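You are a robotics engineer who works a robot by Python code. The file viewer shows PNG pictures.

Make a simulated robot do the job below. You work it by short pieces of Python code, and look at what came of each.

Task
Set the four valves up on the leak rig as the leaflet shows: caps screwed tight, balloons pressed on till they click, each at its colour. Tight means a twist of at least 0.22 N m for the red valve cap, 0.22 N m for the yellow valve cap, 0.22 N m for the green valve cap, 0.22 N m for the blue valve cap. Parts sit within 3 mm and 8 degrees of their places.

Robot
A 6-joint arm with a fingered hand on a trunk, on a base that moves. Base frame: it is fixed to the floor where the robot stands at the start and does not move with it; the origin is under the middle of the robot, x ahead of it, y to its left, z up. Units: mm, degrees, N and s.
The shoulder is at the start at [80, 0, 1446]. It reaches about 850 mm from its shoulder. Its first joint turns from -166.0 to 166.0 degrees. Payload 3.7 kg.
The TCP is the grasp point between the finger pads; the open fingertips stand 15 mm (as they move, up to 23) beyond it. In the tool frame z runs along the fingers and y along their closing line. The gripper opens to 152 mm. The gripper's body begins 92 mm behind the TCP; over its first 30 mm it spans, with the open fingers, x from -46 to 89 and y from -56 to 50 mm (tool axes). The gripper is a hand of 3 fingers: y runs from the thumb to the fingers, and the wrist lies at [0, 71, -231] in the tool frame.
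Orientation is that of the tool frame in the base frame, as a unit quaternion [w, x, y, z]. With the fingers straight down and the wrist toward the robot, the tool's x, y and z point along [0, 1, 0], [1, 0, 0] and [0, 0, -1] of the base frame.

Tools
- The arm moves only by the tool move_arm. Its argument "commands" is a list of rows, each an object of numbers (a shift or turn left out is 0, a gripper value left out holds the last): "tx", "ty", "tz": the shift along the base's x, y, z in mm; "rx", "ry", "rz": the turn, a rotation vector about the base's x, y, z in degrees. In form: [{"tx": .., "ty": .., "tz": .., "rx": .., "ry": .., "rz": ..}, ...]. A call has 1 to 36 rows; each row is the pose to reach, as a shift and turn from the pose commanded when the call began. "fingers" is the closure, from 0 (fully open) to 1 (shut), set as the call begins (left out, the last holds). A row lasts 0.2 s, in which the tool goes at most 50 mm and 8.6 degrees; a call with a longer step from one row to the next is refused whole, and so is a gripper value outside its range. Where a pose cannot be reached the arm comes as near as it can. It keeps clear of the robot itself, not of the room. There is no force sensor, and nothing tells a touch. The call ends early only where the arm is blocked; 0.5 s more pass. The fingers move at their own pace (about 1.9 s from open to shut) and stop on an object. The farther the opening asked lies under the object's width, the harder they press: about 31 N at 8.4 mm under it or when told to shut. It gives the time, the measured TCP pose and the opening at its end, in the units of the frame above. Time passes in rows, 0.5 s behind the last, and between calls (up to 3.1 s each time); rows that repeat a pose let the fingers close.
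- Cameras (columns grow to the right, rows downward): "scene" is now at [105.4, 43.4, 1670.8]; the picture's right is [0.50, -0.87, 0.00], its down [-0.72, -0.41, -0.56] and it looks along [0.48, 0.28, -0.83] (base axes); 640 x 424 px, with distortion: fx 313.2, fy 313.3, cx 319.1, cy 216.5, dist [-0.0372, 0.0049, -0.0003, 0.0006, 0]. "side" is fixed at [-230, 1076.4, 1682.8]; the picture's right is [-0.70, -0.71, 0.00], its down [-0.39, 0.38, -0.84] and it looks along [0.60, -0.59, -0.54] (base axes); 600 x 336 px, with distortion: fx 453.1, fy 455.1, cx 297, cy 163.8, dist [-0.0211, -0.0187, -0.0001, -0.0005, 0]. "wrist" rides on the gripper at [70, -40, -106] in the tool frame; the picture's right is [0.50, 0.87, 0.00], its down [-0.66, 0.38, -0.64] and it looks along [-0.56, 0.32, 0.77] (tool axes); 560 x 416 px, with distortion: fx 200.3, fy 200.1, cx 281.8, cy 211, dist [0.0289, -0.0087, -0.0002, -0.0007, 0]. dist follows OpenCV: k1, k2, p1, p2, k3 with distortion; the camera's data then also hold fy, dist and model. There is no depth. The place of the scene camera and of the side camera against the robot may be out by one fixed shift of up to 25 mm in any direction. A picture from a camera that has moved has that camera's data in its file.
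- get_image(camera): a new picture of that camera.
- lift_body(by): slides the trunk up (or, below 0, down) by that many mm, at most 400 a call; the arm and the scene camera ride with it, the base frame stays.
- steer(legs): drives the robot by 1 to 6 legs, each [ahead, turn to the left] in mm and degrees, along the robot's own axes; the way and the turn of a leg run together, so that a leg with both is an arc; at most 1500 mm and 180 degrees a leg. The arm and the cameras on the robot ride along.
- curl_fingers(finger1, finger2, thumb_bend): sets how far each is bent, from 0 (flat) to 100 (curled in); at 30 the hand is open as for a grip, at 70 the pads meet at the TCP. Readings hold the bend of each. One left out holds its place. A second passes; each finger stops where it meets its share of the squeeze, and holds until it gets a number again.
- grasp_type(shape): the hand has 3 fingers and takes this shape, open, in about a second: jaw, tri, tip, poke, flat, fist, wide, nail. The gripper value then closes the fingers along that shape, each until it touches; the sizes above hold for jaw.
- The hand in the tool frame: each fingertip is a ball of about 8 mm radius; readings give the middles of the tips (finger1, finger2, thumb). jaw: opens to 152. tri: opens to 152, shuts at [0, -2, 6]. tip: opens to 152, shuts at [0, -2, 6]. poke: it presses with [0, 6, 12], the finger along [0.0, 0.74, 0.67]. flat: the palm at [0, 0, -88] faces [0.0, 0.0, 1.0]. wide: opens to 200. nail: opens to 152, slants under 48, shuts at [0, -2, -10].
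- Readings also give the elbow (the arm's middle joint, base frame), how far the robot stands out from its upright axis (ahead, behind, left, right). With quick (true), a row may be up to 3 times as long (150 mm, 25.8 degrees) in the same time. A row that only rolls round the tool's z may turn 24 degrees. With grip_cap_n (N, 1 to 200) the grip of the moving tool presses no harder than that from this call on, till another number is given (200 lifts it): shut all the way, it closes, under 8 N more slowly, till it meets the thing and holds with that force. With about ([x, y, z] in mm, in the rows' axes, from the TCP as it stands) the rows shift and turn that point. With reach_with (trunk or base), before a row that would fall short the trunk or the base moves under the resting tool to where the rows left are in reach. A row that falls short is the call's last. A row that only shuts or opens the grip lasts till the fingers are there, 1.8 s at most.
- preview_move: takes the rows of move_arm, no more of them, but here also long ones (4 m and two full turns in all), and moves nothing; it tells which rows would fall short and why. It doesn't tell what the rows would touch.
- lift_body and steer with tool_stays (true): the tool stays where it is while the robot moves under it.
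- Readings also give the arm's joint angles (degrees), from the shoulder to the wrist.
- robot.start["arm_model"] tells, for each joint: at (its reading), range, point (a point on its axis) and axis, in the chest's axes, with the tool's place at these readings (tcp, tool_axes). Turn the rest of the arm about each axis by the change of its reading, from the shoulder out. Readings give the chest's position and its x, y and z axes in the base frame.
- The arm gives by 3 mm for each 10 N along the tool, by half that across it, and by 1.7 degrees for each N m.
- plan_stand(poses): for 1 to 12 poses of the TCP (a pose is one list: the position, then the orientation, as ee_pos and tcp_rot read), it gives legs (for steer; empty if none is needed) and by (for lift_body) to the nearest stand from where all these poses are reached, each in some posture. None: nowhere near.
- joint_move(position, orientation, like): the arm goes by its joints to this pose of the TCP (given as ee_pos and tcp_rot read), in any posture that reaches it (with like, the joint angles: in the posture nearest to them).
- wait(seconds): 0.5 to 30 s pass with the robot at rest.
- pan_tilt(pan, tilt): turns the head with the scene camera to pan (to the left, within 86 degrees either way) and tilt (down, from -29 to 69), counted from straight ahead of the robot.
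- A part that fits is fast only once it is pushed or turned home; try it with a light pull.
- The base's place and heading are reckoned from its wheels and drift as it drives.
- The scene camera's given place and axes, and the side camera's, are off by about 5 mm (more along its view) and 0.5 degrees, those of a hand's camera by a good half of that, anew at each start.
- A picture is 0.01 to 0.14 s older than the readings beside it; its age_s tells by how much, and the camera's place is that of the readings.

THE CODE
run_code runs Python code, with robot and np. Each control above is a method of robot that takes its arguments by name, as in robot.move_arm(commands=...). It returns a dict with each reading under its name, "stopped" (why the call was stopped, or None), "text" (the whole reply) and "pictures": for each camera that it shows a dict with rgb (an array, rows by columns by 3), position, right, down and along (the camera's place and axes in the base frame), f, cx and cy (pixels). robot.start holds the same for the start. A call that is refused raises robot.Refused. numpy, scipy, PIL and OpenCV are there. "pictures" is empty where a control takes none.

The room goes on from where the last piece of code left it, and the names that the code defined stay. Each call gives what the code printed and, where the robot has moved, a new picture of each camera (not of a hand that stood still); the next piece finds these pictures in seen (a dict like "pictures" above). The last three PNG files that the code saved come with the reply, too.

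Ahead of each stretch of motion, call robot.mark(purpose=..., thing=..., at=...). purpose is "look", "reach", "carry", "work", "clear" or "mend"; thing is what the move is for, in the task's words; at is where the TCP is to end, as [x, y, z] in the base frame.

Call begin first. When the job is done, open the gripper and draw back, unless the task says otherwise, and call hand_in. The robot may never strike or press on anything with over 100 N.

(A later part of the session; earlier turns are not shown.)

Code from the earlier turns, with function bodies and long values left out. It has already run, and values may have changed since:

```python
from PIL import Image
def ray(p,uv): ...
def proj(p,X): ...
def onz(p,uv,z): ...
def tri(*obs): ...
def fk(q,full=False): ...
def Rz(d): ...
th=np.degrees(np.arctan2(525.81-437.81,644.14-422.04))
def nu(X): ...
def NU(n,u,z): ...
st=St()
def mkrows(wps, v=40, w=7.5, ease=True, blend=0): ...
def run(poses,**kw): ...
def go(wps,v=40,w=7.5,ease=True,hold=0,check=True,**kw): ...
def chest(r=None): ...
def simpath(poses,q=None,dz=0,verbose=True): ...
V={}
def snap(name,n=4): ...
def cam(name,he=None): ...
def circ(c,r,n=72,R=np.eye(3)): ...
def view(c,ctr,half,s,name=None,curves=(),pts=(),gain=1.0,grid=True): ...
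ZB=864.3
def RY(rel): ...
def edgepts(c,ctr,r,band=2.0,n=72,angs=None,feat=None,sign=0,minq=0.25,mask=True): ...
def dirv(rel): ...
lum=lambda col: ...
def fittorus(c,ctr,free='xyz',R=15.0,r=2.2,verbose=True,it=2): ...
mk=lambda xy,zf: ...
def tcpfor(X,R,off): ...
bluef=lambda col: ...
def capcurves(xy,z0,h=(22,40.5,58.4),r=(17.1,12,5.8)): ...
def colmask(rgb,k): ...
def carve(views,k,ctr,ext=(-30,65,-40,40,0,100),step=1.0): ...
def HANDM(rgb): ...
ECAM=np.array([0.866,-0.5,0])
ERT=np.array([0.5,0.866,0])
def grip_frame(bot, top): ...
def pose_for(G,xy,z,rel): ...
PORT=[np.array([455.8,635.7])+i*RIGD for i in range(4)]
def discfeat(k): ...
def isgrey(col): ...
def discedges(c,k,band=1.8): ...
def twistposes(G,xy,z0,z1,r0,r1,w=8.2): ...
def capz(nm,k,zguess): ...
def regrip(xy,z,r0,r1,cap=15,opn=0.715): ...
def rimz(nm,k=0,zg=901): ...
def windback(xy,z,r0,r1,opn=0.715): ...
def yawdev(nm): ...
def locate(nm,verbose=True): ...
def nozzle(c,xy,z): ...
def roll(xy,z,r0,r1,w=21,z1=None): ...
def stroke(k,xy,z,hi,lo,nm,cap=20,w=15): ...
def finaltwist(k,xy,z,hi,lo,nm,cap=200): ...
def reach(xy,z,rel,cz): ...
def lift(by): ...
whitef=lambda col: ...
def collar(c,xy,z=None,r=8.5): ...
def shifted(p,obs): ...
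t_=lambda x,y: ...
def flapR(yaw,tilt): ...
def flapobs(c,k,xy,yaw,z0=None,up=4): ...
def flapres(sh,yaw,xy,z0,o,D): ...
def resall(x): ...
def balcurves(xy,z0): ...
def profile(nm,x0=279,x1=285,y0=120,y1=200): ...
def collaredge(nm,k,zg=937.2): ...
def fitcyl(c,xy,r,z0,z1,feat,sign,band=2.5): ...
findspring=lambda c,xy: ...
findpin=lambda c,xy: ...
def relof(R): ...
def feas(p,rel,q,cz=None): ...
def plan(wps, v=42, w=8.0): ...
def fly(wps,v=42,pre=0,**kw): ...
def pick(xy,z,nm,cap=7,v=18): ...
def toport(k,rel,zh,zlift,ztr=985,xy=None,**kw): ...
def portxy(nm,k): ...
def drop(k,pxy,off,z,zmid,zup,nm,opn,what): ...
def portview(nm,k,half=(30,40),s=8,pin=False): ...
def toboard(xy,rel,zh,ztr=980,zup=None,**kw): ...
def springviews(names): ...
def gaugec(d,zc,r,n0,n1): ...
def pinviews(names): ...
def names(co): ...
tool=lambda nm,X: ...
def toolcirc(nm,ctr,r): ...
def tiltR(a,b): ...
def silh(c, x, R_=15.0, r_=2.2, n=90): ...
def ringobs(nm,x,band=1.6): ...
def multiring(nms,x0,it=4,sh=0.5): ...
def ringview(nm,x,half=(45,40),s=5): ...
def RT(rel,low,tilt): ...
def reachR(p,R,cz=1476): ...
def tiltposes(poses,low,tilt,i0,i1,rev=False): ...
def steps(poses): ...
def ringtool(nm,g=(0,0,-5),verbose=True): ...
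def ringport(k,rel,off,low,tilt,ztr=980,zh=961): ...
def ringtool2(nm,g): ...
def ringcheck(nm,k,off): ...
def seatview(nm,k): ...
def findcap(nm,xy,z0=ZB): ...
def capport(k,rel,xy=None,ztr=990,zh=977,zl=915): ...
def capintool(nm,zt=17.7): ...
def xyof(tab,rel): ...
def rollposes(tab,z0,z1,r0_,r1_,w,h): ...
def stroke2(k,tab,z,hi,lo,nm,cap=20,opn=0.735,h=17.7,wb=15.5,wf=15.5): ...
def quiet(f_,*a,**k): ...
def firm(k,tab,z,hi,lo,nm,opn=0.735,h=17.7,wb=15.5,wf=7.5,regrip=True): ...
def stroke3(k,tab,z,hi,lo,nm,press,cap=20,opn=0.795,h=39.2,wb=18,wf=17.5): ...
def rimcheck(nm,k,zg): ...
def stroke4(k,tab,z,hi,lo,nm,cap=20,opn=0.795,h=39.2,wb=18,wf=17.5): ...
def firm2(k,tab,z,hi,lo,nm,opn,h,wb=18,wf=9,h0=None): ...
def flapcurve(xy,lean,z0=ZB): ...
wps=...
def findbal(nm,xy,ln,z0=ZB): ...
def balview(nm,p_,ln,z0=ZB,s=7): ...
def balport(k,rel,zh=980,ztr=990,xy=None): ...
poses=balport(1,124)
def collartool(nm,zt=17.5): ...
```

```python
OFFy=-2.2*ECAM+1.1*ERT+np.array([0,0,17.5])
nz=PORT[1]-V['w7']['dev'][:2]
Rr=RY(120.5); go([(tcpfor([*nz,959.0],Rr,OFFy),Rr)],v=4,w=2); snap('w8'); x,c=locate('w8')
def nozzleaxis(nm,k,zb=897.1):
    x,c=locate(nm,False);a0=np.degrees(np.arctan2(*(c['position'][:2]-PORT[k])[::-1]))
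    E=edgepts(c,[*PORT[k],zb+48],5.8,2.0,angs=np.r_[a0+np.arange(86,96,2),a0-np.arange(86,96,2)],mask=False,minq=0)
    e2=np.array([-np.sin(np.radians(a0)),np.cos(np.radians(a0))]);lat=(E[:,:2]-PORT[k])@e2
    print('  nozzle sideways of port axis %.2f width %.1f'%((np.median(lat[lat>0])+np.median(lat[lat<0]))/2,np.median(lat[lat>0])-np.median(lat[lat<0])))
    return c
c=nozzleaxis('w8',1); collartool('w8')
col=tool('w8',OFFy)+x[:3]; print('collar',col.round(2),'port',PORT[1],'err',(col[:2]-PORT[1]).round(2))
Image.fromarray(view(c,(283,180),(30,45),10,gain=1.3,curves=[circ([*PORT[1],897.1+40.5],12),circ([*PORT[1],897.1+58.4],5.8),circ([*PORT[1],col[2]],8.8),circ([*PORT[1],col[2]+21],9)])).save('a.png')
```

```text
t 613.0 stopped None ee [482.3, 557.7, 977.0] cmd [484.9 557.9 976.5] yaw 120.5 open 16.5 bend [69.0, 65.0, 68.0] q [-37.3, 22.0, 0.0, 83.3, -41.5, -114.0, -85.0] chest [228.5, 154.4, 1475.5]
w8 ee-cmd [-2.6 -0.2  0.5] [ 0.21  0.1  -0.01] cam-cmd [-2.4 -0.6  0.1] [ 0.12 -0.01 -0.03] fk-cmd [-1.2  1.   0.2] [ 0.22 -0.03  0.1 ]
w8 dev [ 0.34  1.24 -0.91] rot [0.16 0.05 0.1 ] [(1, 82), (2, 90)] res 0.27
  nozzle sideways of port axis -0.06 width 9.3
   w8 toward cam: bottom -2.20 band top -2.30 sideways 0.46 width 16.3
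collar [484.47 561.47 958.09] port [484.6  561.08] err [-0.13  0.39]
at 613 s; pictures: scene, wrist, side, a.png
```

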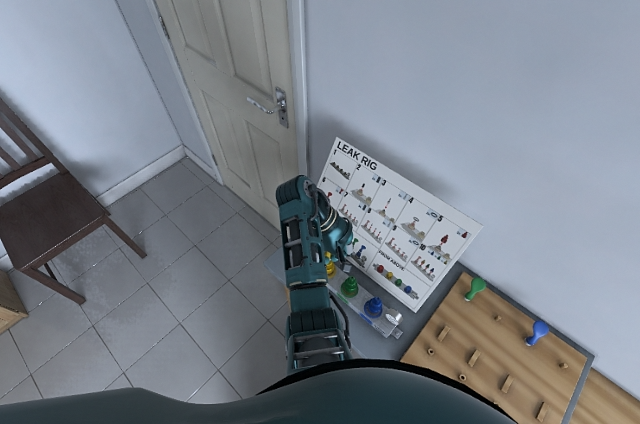

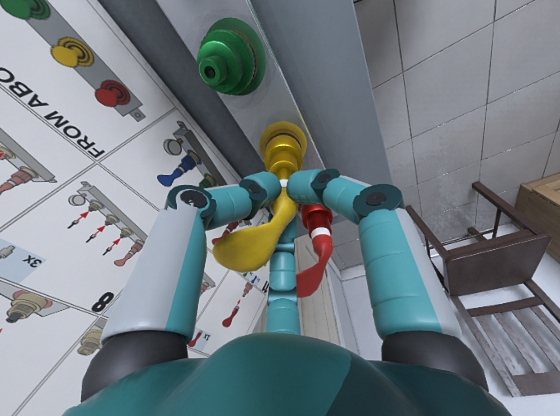

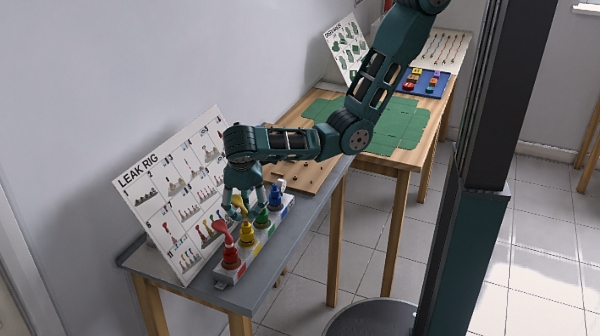

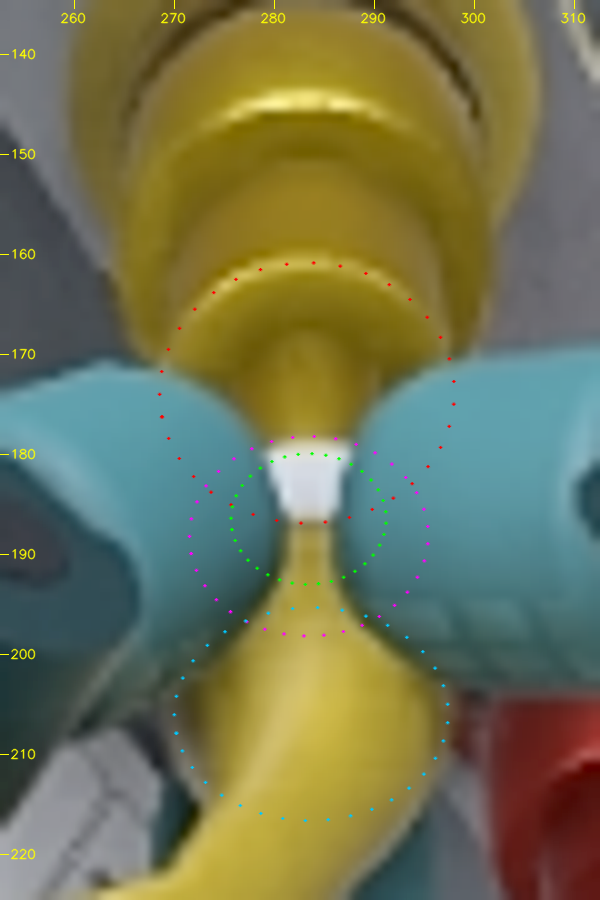

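```python
t=st.p[:2]+[0.1,-0.3]
go([([*t,965],st.R)],v=4); snap('w9'); x,c=locate('w9'); print(st.last['fingertips'])
if x[2]<1.5:
    robot.mark(purpose='work',thing='press the yellow balloon on till it clicks',at=[float(t[0]),float(t[1]),951.3])
    go([([*t,951.3],st.R)],v=3); snap('w10'); collaredge('w10',1); print(st.last['fingertips'])
    collaredge('b7',0)
    Image.fromarray(np.hstack([view(nm,(275,195),(45,55),6,gain=1.3) for nm in ('b7','w10')])).save('a.png')
```

```text
t 614.3 stopped None ee [482.5, 555.2, 965.8] cmd [485.  557.6 965. ] yaw 120.5 open 16.3 bend [69.0, 65.0, 68.0] q [-37.2, 21.7, 0.0, 81.1, -40.9, -112.2, -83.4] chest [227.4, 153.4, 1476.8]
w9 ee-cmd [-2.5 -2.4  0.8] [ 0.16  0.2  -0.01] cam-cmd [-2.6 -2.1  0.9] [0.04 0.   0.07] fk-cmd [-0.8  0.   0.8] [ 0.04 -0.01  0.06]
w9 dev [ 0.58  0.39 -0.86] rot [0.1  0.1  0.19] [(0, 13), (1, 81), (2, 89)] res 0.3
[[10.9, 5.9, 2.0], [-16.3, 9.3, 5.0], [0.3, -10.0, 6.0]]
t 616.0 stopped None ee [483.8, 554.9, 956.9] cmd [485.  557.6 951.3] yaw 120.4 open 17.2 bend [69.0, 65.0, 68.0] q [-37.2, 21.5, 0.0, 79.3, -40.4, -110.4, -81.8] chest [226.9, 151.8, 1476.2]
w10 ee-cmd [-1.2 -2.7  5.6] [ 0.46 -0.16 -0.06] cam-cmd [-3.2 -2.9  4.3] [ 0.28 -0.2   0.01] fk-cmd [-0.2  0.8  4.2] [ 0.33 -0.2   0.09]
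w10 dev [ 0.44 -0.32  3.17] rot [ 0.37 -0.18  0.19] [(0, 20), (1, 86), (2, 87)] res 0.3
   collar bottom z 935.91 white top z 945.86
[[10.9, 5.9, 2.0], [-15.5, 9.0, 4.3], [-0.3, -9.6, 4.7]]
b7 dev [-0.84 -0.5   4.32] rot [ 0.15  0.03 -0.03] [(0, 94), (1, 120)] res 0.31
   collar bottom z 936.01 white top z 945.63
at 616 s; pictures: scene, wrist, side, a.png
```

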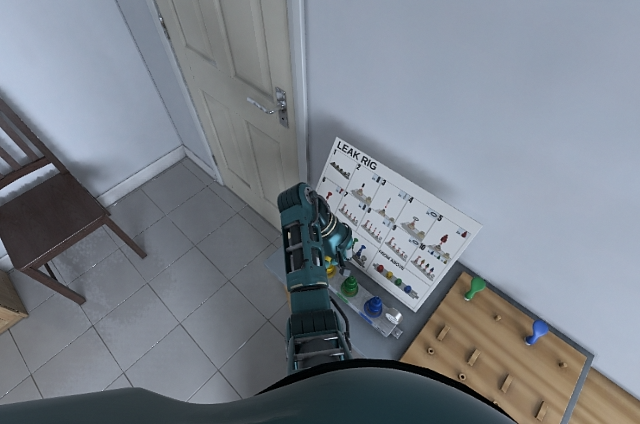

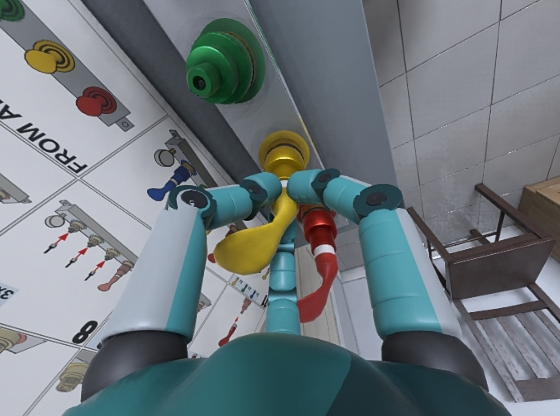

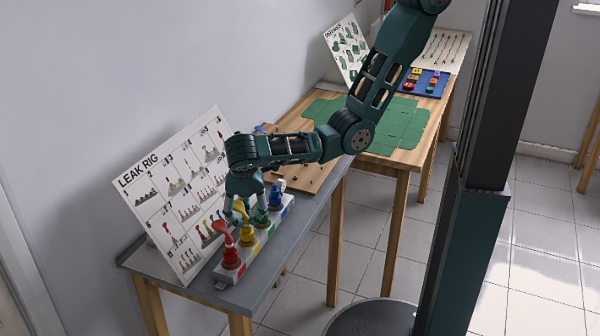

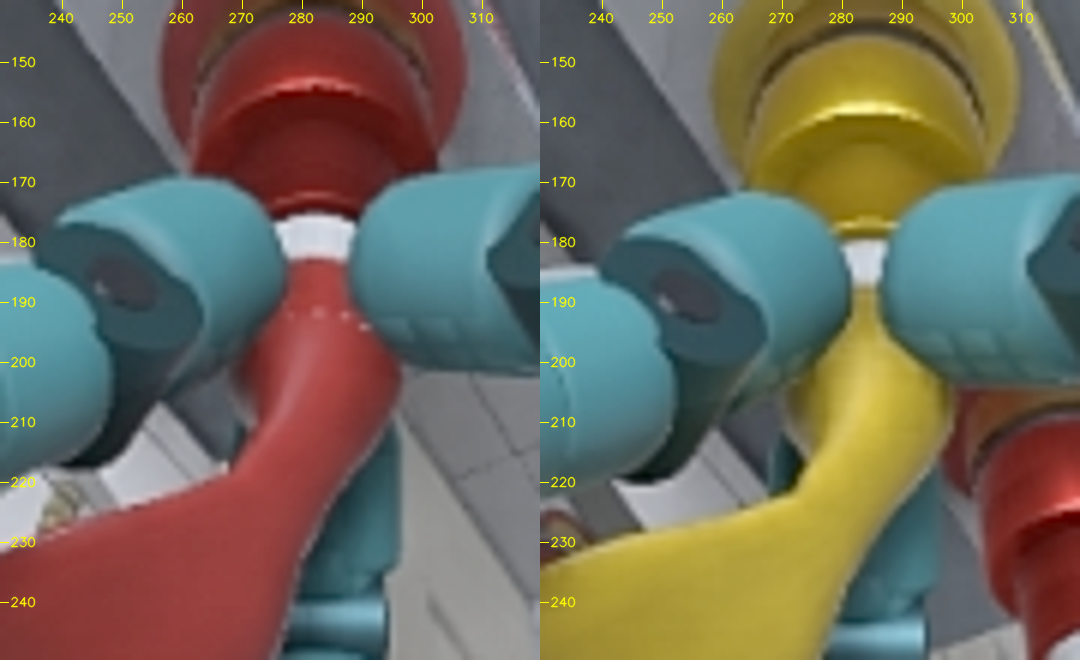

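```python
go([([*t,959.0],st.R)],v=3); snap('w11'); ce=collaredge('w11',1); collaredge('b9',0)
```

```text
t 617.3 stopped None ee [483.0, 555.1, 956.9] cmd [485.  557.6 959. ] yaw 120.5 open 16.6 bend [69.0, 65.0, 68.0] q [-37.2, 21.4, 0.0, 79.9, -40.5, -111.0, -82.4] chest [227.9, 153.8, 1477.2]
w11 ee-cmd [-2.  -2.5 -2.1] [-0.1  -0.05 -0.01] cam-cmd [-2.1 -2.1 -1.2] [ 0.06 -0.12  0.11] fk-cmd [-1.1 -0.8 -0.5] [ 0.06 -0.01  0.15]
w11 dev [ 0.23 -0.19 -3.25] rot [-0.02 -0.08  0.22] [(0, 18), (1, 89), (2, 88)] res 0.31
   collar bottom z 936.04 white top z 945.52
b9 dev [-0.83 -0.51 -3.52] rot [-0.09  0.3   0.05] [(0, 94), (1, 120)] res 0.32
   collar bottom z 935.81 white top z 945.43
at 617 s; pictures: scene, wrist, side
```

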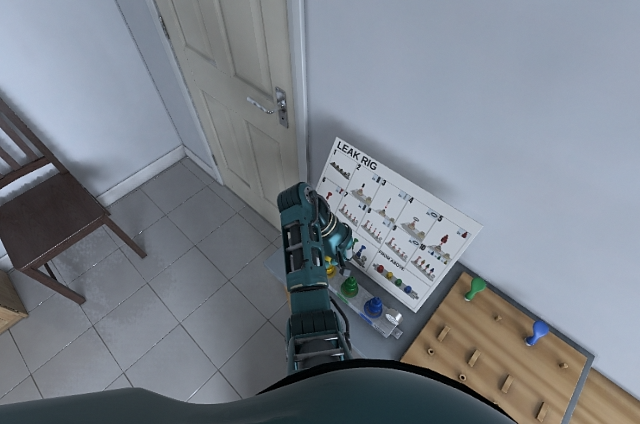

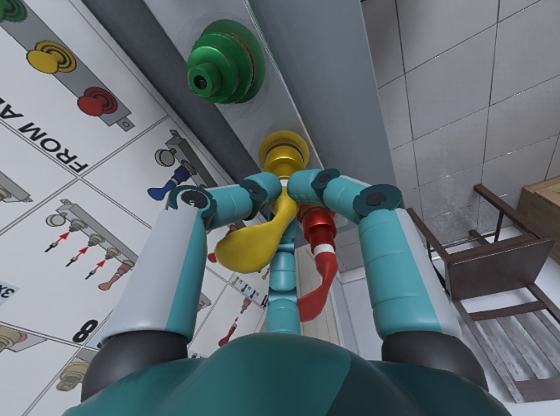

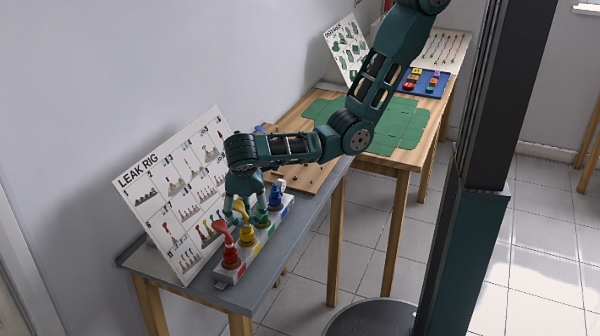

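```python
ims=[]
for nm in ('w1','bl1','b1','b2'):
    ims.append(view(nm,(360,300),(130,110),3,gain=1.1))
Image.fromarray(np.vstack([np.hstack(ims[:2]),np.hstack(ims[2:])])).save('a.png')
sc=robot.get_image(camera='scene')['pictures']['scene']; sd=robot.get_image(camera='side')['pictures']['side']
Image.fromarray(np.hstack([view(sc,(460,270),(70,70),5),view(sd,(245,155),(70,70),5)])).save('b.png')
```

```text
at 617 s; pictures: a.png, b.png
```

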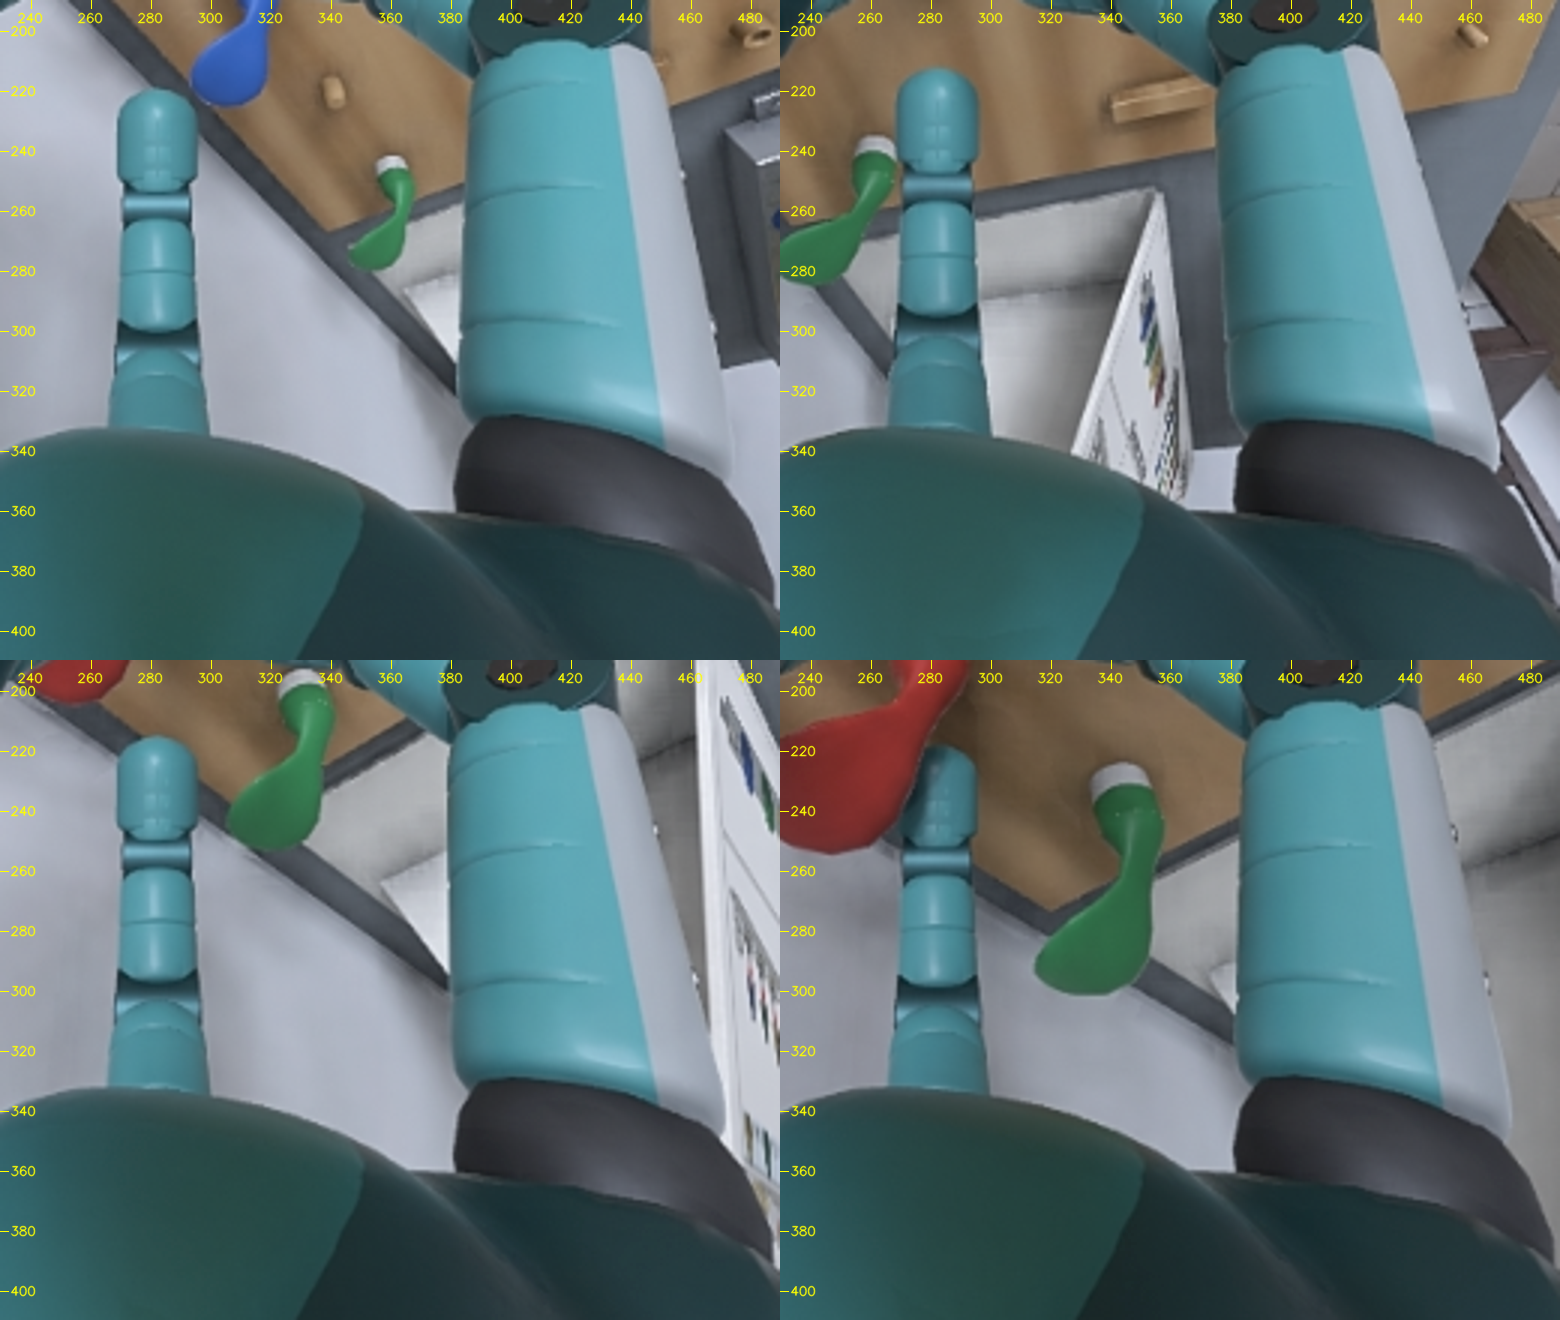

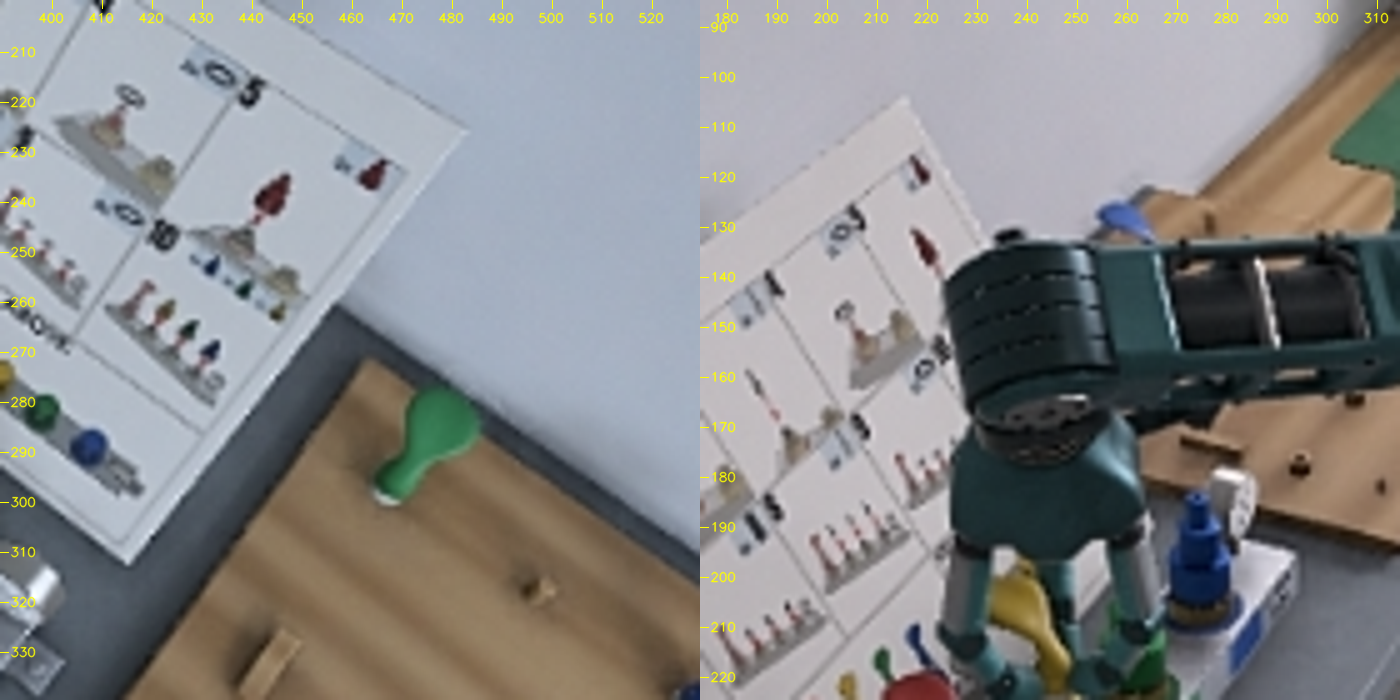

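```python
c1_=cam('bl1')
print('front foot corner (wrist)',nu(onz(c1_,(356,252.5),852)).round(1))
print('scene bottom corner',nu(onz(sc,(415,312.5),852)).round(1),' green collar by scene',nu(onz(sc,(467,298.5),866)).round(1))
X_,e_=tri((sc,(483,226)),(sd,(216,104))); print('top corner',nu(X_).round(1),e_)
# edge of the sheet in the wrist view, cut with the plane u = const
for uv in ((355,254),(343,290),(328,340)):
    o,d=ray(c1_,uv); on,dn=nu(o),Rz(-th)@d
    print(uv,[(u_,(on+dn*(u_-on[1])/dn[1]).round()[[0,2]].tolist()) for u_ in (80,95,110)])
for nm,uv in (('b1',(357,263)),('b2',(373,291))): print(nm,nu(onz(cam(nm),uv,852)).round(1))
```

```text
front foot corner (wrist) [731.4  90.5 852. ]
scene bottom corner [727.1 106.7 852. ]  green collar by scene [850.7  21.7 866. ]
top corner [ 871.9  106.3 1122.7] [1.26, 1.26]
(355, 254) [(80, [735.0, 862.0]), (95, [733.0, 851.0]), (110, [731.0, 840.0])]
(343, 290) [(80, [765.0, 914.0]), (95, [765.0, 906.0]), (110, [764.0, 899.0])]
(328, 340) [(80, [795.0, 969.0]), (95, [796.0, 965.0]), (110, [798.0, 960.0])]
b1 [908.6 159.7 852. ]
b2 [904.8 155.9 852. ]
at 617 s; pictures: none, as the robot has not moved
```

```python
cp_,cR_=chest(); xf_,Rf_,ax_,pt_=fk(np.array(st.last['joint angles']),True)
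print('axes in tool',(ax_@Rf_).round(2)); print('points in tool',((pt_-xf_)@Rf_).round(0))
Wp=st.p+st.R@np.array([0,71,-231.]); axw=ax_@cR_.T
def ballcurve(c,X,r):
    d=X-np.array(c['position']);d/=np.linalg.norm(d);e1=np.cross(d,[0,0,1.]);e1/=np.linalg.norm(e1);e2=np.cross(d,e1);a=np.radians(np.arange(0,360,4))
    return X+r*(np.cos(a)[:,None]*e1+np.sin(a)[:,None]*e2)
ims=[]
for c_,ref,uvref in ((sd,np.r_[PORT[3],955.5],(274,183.5)),(sc,np.r_[PORT[3],955.5],None)):
    print(proj(c_,ref[None]))
    ims.append(view(c_,Wp+[0,0,-70],(60,70),6,gain=1.8,curves=[ballcurve(c_,Wp,45),Wp+np.linspace(-60,60,40)[:,None]*axw[4],Wp+np.linspace(0,160,40)[:,None]*axw[5]*np.sign(-axw[5][2]),np.array([st.p+st.R@[0,0,-z_] for z_ in range(0,140,4)]),ballcurve(c_,ref,6)]))
Image.fromarray(np.hstack(ims)).save('a.png')
```

```text
axes in tool [[ 0.   -0.    1.  ]
 [-0.33 -0.94 -0.  ]
 [-0.33 -0.94 -0.  ]
 [-0.93  0.32 -0.2 ]
 [-0.13 -0.76 -0.64]
 [ 0.   -0.64  0.77]]
points in tool [[ 397.  -68. -617.]
 [ 397.  -68. -519.]
 [ 249.  -17. -214.]
 [ 165.   13. -196.]
 [  -0.   71. -231.]
 [  -0.   26. -177.]]
[[273.213 184.144]]
[[383.256 300.198]]
at 617 s; pictures: a.png
```

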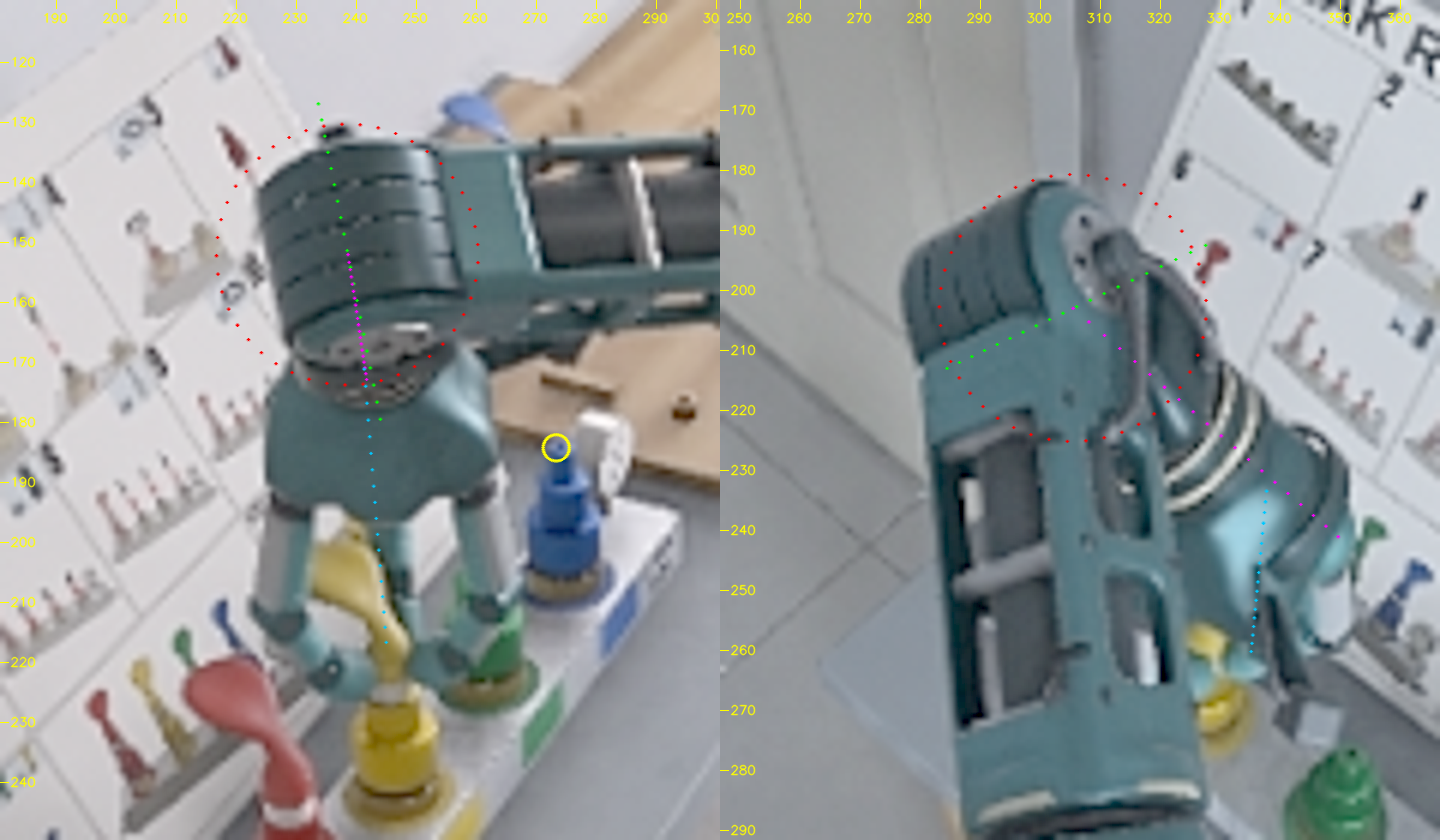

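```python
def cylpts(a,b,r,n=8,m=24):
    a=np.array(a,float);b=np.array(b,float);d=(b-a)/np.linalg.norm(b-a);e1=np.cross(d,[0.3,0.5,0.81]);e1/=np.linalg.norm(e1);e2=np.cross(d,e1);an=np.linspace(0,2*np.pi,m,endpoint=False)
    return np.vstack([a+(b-a)*f_+r*(np.cos(an)[:,None]*e1+np.sin(an)[:,None]*e2) for f_ in np.linspace(0,1,n)])
def bodypts(p,R,q,opening=51):
    cp_,cR_=chest();xf_,Rf_,ax_,pt_=fk(np.array(q),True);axw=ax_@cR_.T;T_=lambda X:p+np.array(X,float)@R.T
    Wp=T_([0,71,-231]);parts={'j6':cylpts(Wp-38*axw[4],Wp+38*axw[4],35),'j7':cylpts(Wp,T_([0,-5,-140]),36),'palm':cylpts(T_([0,0,-141]),T_([0,0,-92]),54),
      'forearm':cylpts(Wp-40*axw[3]*np.sign(axw[3]@(Wp-cp_)),Wp-250*axw[3]*np.sign(axw[3]@(Wp-cp_)),46),'camera':cylpts(T_([40,-23,-125]),T_([82,-47,-112]),22)}
    fg=[]
    for e in ([0.866,0.5],[-0.866,0.5],[0,-1]):
        e=np.array([*e,0.]);J=[e*(opening*0.51+8.3)+[0,0,6],e*(opening*0.45+19.5)+[0,0,-16],e*(opening*0.37+42)+[0,0,-47],e*40+[0,0,-105]]
        fg+=[cylpts(T_(a),T_(b),r_,5,12) for (a,b),r_ in zip(zip(J,J[1:]),(10,11,13))]
    parts['fingers']=np.vstack(fg);return parts
def leafdist(X):
    Y=X@Rz(-th).T-0; Y=np.array([nu(x_) for x_ in X]) if False else (X-NU(0,0,0))@Rz(th)
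    e=np.array([0.461,0.887]);s_=np.clip((Y[:,[0,2]]-[731,852])@e,0,306);c_=np.array([731,852])+s_[:,None]*e
    return np.sqrt(((Y[:,[0,2]]-c_)**2).sum(1)+(Y[:,1]-np.clip(Y[:,1],89,490))**2)-2
def clearance(poses,opening=51,dz=0):
    bad,Q=simpath(poses,verbose=False,dz=dz);out=[]
    for (p_,R_),q in zip(poses,Q):
        d={k_:leafdist(X).min() for k_,X in bodypts(p_,R_,q,opening).items()};k_=min(d,key=d.get);out.append((k_,round(float(d[k_]))))
    return bad,out
print(nu(NU(700,100,900)),(NU(700,100,900)-NU(0,0,0))@Rz(th))
for rel_ in (125,130,135):
    for setb in (0,6):
        xy=NU(856,8,0)[:2]-setb*dirv(10)[:2]
        poses=mkrows([(NU(760,-20,990),RY(rel_))],v=40)+[(np.array([*xy,z_]),RY(rel_)) for z_ in (990,970,950,930,910,896,882)]
        bad,o_=clearance(poses);print(rel_,setb,bad,o_[-7:])
```

```text
[700. 100. 900.] [700. 100. 900.]
125 0 [] [('palm', 25), ('palm', 25), ('palm', 25), ('j7', 22), ('j6', 14), ('j6', 9), ('j6', 4)]
125 6 [] [('palm', 27), ('palm', 27), ('palm', 27), ('j7', 26), ('j6', 19), ('j6', 13), ('j6', 8)]
130 0 [] [('palm', 25), ('palm', 25), ('palm', 25), ('j7', 25), ('j6', 18), ('j6', 13), ('j6', 8)]
130 6 [] [('fingers', 27), ('palm', 27), ('palm', 27), ('palm', 27), ('j6', 24), ('j6', 18), ('j6', 13)]
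135 0 [] [('palm', 25), ('palm', 25), ('palm', 25), ('palm', 26), ('j6', 23), ('j6', 17), ('j6', 12)]
135 6 [] [('fingers', 23), ('palm', 27), ('palm', 27), ('palm', 27), ('j7', 27), ('j6', 22), ('j6', 17)]
at 617 s; pictures: none, as the robot has not moved
```

```python
def backoff(k,z=957):
    P_=nu([*PORT[k],0]);d_=PORT[k]-V[[n for n in V][-1]]['dev'][:2] if False else PORT[k]
    return [(NU(P_[0]-6,P_[1]-0.5,z),121),(NU(P_[0]-26,P_[1]-0.5,z+2),122),(NU(P_[0]-52,P_[1]-8,z+14),126)]
bg_=NU(856,8,0)[:2]; ln=10.0; hv=bg_-6*dirv(ln)[:2]
robot.mark(purpose='clear',thing='yellow balloon',at=[float(a) for a in backoff(1)[-1][0]])
q_=np.array([*st.p[:2],956.5])
poses=[(q_,st.R)]*3+[(p_,RY(r_)) for p_,r_ in [(NU(653.5,341.8,956.8),121),(NU(646,342.3,957),121),(NU(634,342.3,958),122),(NU(618,340,963),123),(NU(604,332,972),126)]]
print(nu(q_)); bad,Q=simpath(poses); assert not bad
run(poses,fingers=0.72); snap('w12')
Image.fromarray(V['w12']['rgb']).resize((1120,832)).save('a.png')
e_=nu([*hv,0])
wps=[(NU(598,285,984),130),(NU(622,140,986),133),(NU(700,20,986),133),(NU(e_[0]-45,e_[1]-18,975),133),(np.array([*hv,958.]),133),(np.array([*hv,948.]),133)]
poses=plan(wps,v=[34,47,47,42,26,12]); print(clearance(poses)); print([(nu(p_).round().astype(int).tolist(),int(round(relof(R_)))) for p_,R_ in poses])
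```

```text
[656.311 339.724 956.5  ]
bad [(7, 6.1)] min [ -43.   14.    0.   79.  -42. -115.  -87.] max [ -37.   22.    0.   94.  -40. -111.  -82.] end [ -43.   14.    0.   94.  -42. -115.  -87.]
Traceback (most recent call last):
  File "code198", line 8, in <module>
    print(nu(q_)); bad,Q=simpath(poses); assert not bad
                                                ^^^^^^^
AssertionError
at 617 s; pictures: none, as the robot has not moved
```

```python
poses=[(q_,st.R)]*3+[(p_,RY(r_)) for p_,r_ in [(NU(653.5,341.8,956.8),121),(NU(646,342.3,957),122),(NU(634,342,958),124),(NU(618,338,963),129),(NU(604,328,972),136)]]
bad,Q=simpath(poses); assert not bad
run(poses,fingers=0.72); snap('w12')
e_=nu([*hv,0])
wps=[(NU(600,280,984),138),(NU(622,140,986),136),(NU(700,20,986),133),(NU(e_[0]-45,e_[1]-18,975),133),(np.array([*hv,958.]),133),(np.array([*hv,948.]),133)]
poses=plan(wps,v=[34,47,47,42,26,12]); print(clearance(poses)); print([(nu(p_).round().astype(int).tolist(),int(round(relof(R_)))) for p_,R_ in poses])
```

```text
bad [] min [ -43.   12.    0.   79.  -43. -112.  -95.] max [ -37.   22.    0.   97.  -40. -111.  -82.] end [ -43.   12.    0.   97.  -43. -111.  -95.]
t 619.5 stopped None ee [439.3, 525.1, 972.2] cmd [440.7 527.4 972. ] yaw 135.8 open 43.3 bend [59.0, 59.0, 58.0] q [-42.9, 11.9, 0.0, 97.5, -42.8, -111.0, -95.6] chest [228.1, 154.2, 1477.3]
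w12 ee-cmd [-1.4 -2.3  0.2] [-0.03 -0.16 -0.2 ] cam-cmd [-0.9 -0.3  1.1] [-0.1  -0.05 -0.21] fk-cmd [-0.1  0.2  1.9] [-0.06 -0.06 -0.14]
([], [('fingers', 135), ('fingers', 140), ('fingers', 134), ('fingers', 128), ('fingers', 121), ('fingers', 100), ('fingers', 89), ('fingers', 74), ('fingers', 49), ('fingers', 27), ('fingers', 26), ('fingers', 29), ('palm', 27), ('palm', 26)])
[([602, 310, 977], 137), ([601, 276, 984], 138), ([608, 230, 985], 137), ([615, 184, 985], 137), ([623, 138, 986], 136), ([649, 98, 986], 135), ([675, 59, 986], 134), ([700, 20, 986], 133), ([740, 8, 982], 133), ([780, -4, 978], 133), ([813, -8, 972], 133), ([836, 1, 963], 133), ([850, 7, 953], 133), ([850, 7, 948], 133)]
at 620 s; pictures: scene, wrist, side
```

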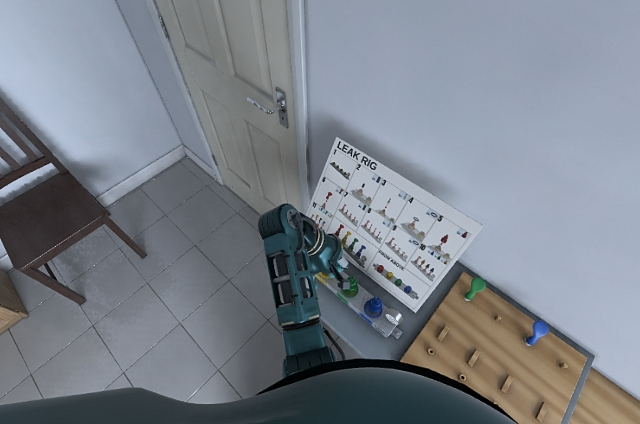

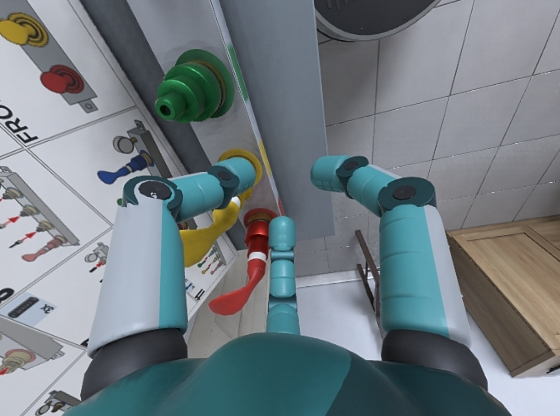

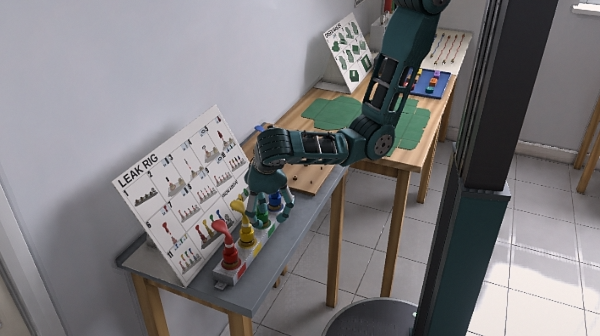

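```python
robot.mark(purpose='reach',thing='green balloon',at=[float(bg_[0]),float(bg_[1]),882.])
run(poses,fingers=0.67); snap('x1'); p_,l_=findbal('x1',bg_,ln,ZB-0.5); findbal('b1',NU(855,-78,0)[:2],-16.3,ZB-1.5)
Image.fromarray(balview('x1',p_,l_,ZB-0.5)).save('a.png')
```

```text
t 622.8 stopped None ee [786.5, 317.9, 949.9] cmd [787.8 319.6 948. ] yaw 132.9 open 50.4 bend [57.0, 57.0, 56.0] q [15.2, 27.6, 0.0, 67.8, -29.1, -67.6, -130.7] chest [228.5, 153.4, 1476.8]
x1 ee-cmd [-1.3 -1.7  1.9] [ 0.32 -0.07 -0.09] cam-cmd [-3.7 -2.4  0.9] [ 0.03  0.09 -0.19] fk-cmd [-1.5  0.2  1.5] [ 0.17  0.14 -0.15]
numpy/_core/fromnumeric.py:3860: RuntimeWarning: Mean of empty slice.
  return _methods._mean(a, axis=axis, dtype=dtype,
numpy/_core/_methods.py:144: RuntimeWarning: invalid value encountered in scalar divide
  ret = ret.dtype.type(ret / rcount)
  collar [794.75 324.25] [858.3   8.7   0. ] (23, 0.09) flap [25.6  4.5] (0, nan) lean 10.0
  collar [823.88 243.21] [855.5 -77.4   0. ] (31, 0.16) flap [27.5 -7.2] (21, 0.4) lean -14.8
at 623 s; pictures: scene, wrist, side, a.png
```

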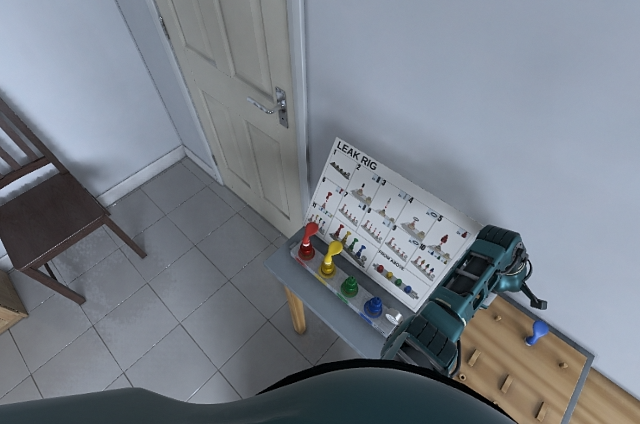

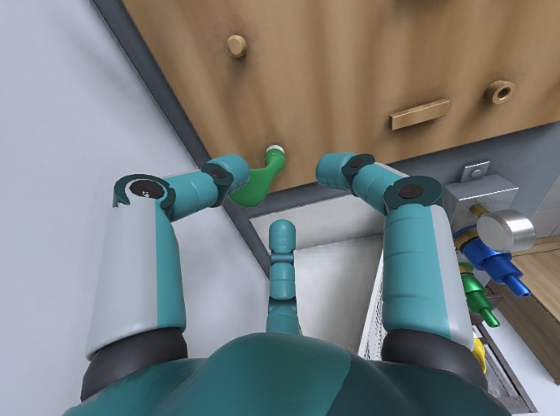

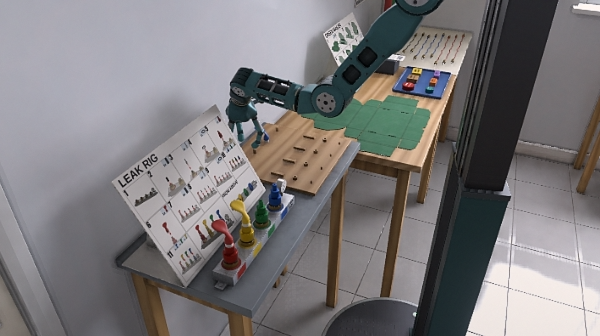

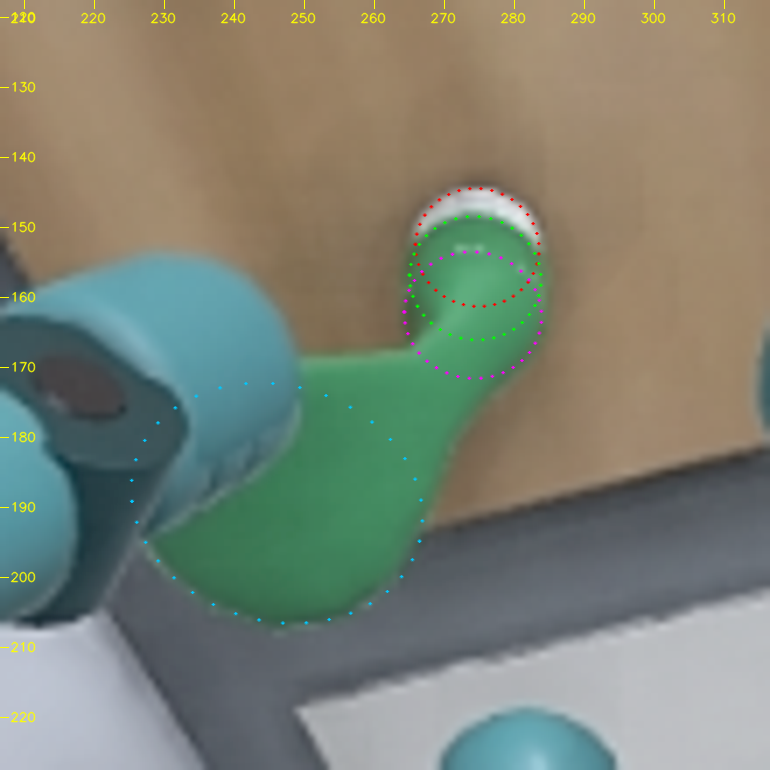

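```python
c_=cam('x1'); print('stand corner',nu(onz(c_,(250,218.5),853)).round(1),nu(onz(c_,(350,195.5),853)).round(1))
for uv in ((382,250),(374,300),(365,345)):
    o,d=ray(c_,uv); on,dn=nu(o),Rz(-th)@d
    print(uv,[(u_,(on+dn*(u_-on[1])/dn[1]).round()[[0,2]].tolist()) for u_ in (85,92)])
ln=10.0; Rr=RY(132); hv=p_-5.5*dirv(ln)[:2]
poses=mkrows([([*hv,935],Rr),([*hv,896],Rr)],v=[12,16]); print(clearance(poses+[(np.array([*p_,882]),Rr)]))
run(poses); snap('x2'); f1=collar(cam('x2'),p_,ZB-0.5,r=8.8); p2=f1[0][:2]; print(f1)
Image.fromarray(balview('x2',p2,ln,ZB-0.5,6)).save('a.png')
```

```text
stand corner [921.4  91.9 853. ] [788.8  92.4 853. ]
(382, 250) [(85, [785.0, 944.0]), (92, [783.0, 939.0])]
(374, 300) [(85, [805.0, 985.0]), (92, [804.0, 981.0])]
(365, 345) [(85, [820.0, 1011.0]), (92, [819.0, 1009.0])]
([], [('palm', 26), ('palm', 26), ('j7', 25), ('j6', 20), ('j6', 17), ('j6', 8)])
t 624.3 stopped None ee [789.0, 320.6, 897.2] cmd [790.1 321.4 896. ] yaw 132.1 open 50.4 bend [57.0, 57.0, 56.0] q [15.0, 30.6, 0.0, 51.1, -33.3, -56.3, -121.8] chest [227.8, 153.8, 1477.0]
x2 ee-cmd [-1.1 -0.8  1.2] [0.29 0.18 0.14] cam-cmd [-2.1 -1.4 -0.5] [0.03 0.13 0.13] fk-cmd [-0.1  0.8  1.8] [0.17 0.12 0.16]
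(array([793.817, 324.087, 863.8  ]), 8.8, 31, 0.1)
at 624 s; pictures: scene, wrist, side, a.png
```

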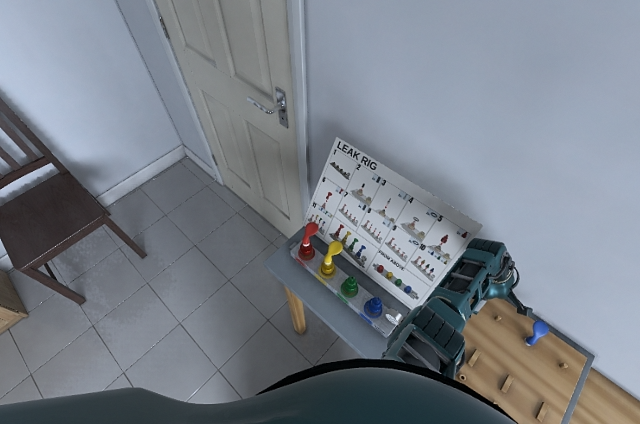

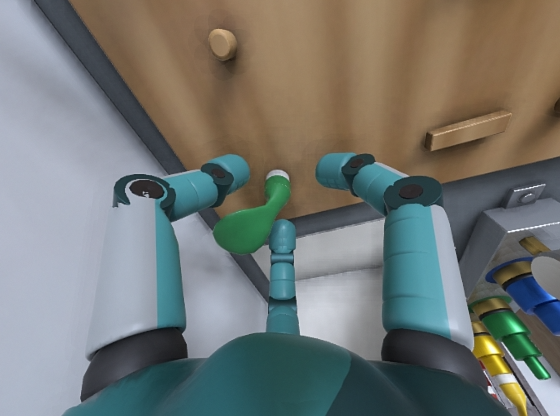

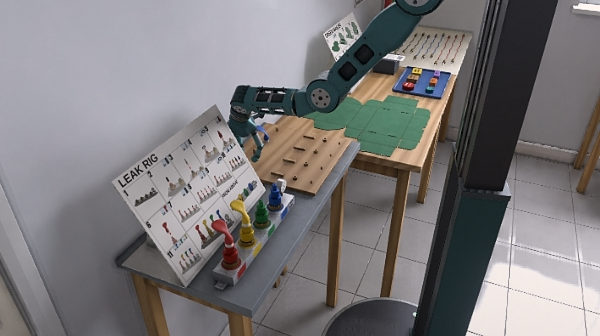

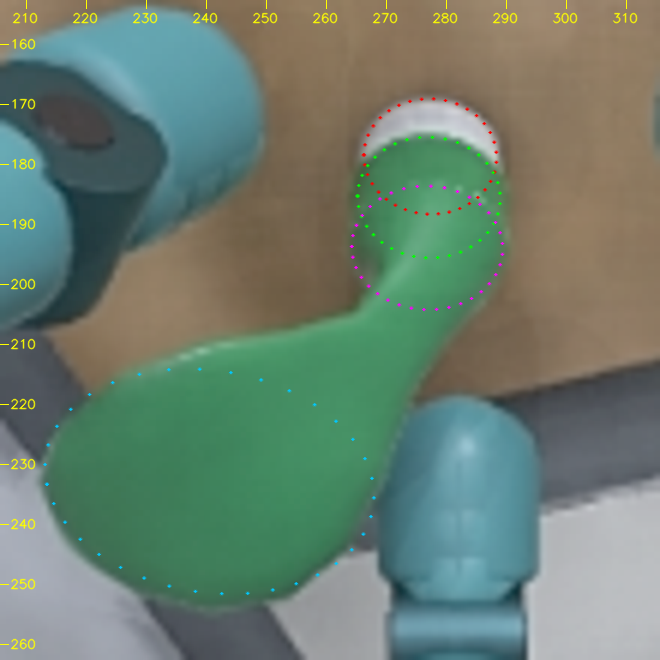

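```python
go([([*p2,889],st.R),([*p2,881.8],st.R)],v=[5,5],fingers=0.785,grip_cap_n=7); snap('x3'); print(st.last['fingertips'])
f1=collar(cam('x3'),p2,ZB-0.3,r=8.8); d_=np.r_[f1[0][:2]-st.p[:2],0]@st.R; print('cam/right',(d_@ECAM).round(2),(d_@ERT).round(2))
if np.linalg.norm(d_)<2.2:
    r=run([(st.p,st.R)]*3,fingers=1.0,grip_cap_n=8); snap('x4'); print(r['fingertips']); collartool('x4')
    Image.fromarray(np.hstack([view(nm,(262,225),(60,65),4,gain=1.3) for nm in ('b4','x3','x4')])).save('a.png')
```

```text
t 625.6 stopped None ee [790.9, 322.4, 882.4] cmd [793.8 324.1 881.8] yaw 132.1 open 32.2 bend [62.0, 62.0, 61.0] q [14.8, 33.1, 0.0, 43.4, -35.5, -52.1, -117.9] chest [227.8, 153.7, 1477.0]
x3 ee-cmd [-2.9 -1.7  0.6] [0.19 0.12 0.14] cam-cmd [-2.9 -2.1 -0.3] [0.15 0.19 0.11] fk-cmd [-0.3  1.1  2.5] [0.22 0.08 0.11]
[[21.4, 11.2, 6.0], [-21.1, 11.4, 6.1], [-0.3, -25.5, 6.0]]
cam/right 0.54 -0.47
t 627.1 stopped None ee [790.8, 322.5, 882.4] cmd [793.8 324.1 881.8] yaw 132.1 open 15.3 bend [67.0, 66.0, 66.0] q [14.8, 33.0, 0.0, 43.4, -35.5, -52.1, -117.9] chest [227.6, 153.8, 1477.0]
x4 ee-cmd [-3.  -1.6  0.6] [0.29 0.18 0.14] cam-cmd [-2.9 -2.1 -0.2] [0.18 0.16 0.09] fk-cmd [-1.2  0.8  1.6] [0.19 0.18 0.11]
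[[12.8, 7.4, 6.5], [-15.0, 8.2, 6.9], [-0.2, -15.2, 5.7]]
   x4 toward cam: bottom 1.10 band top 1.40 sideways -0.86 width 18.6
at 627 s; pictures: scene, wrist, side, a.png
```

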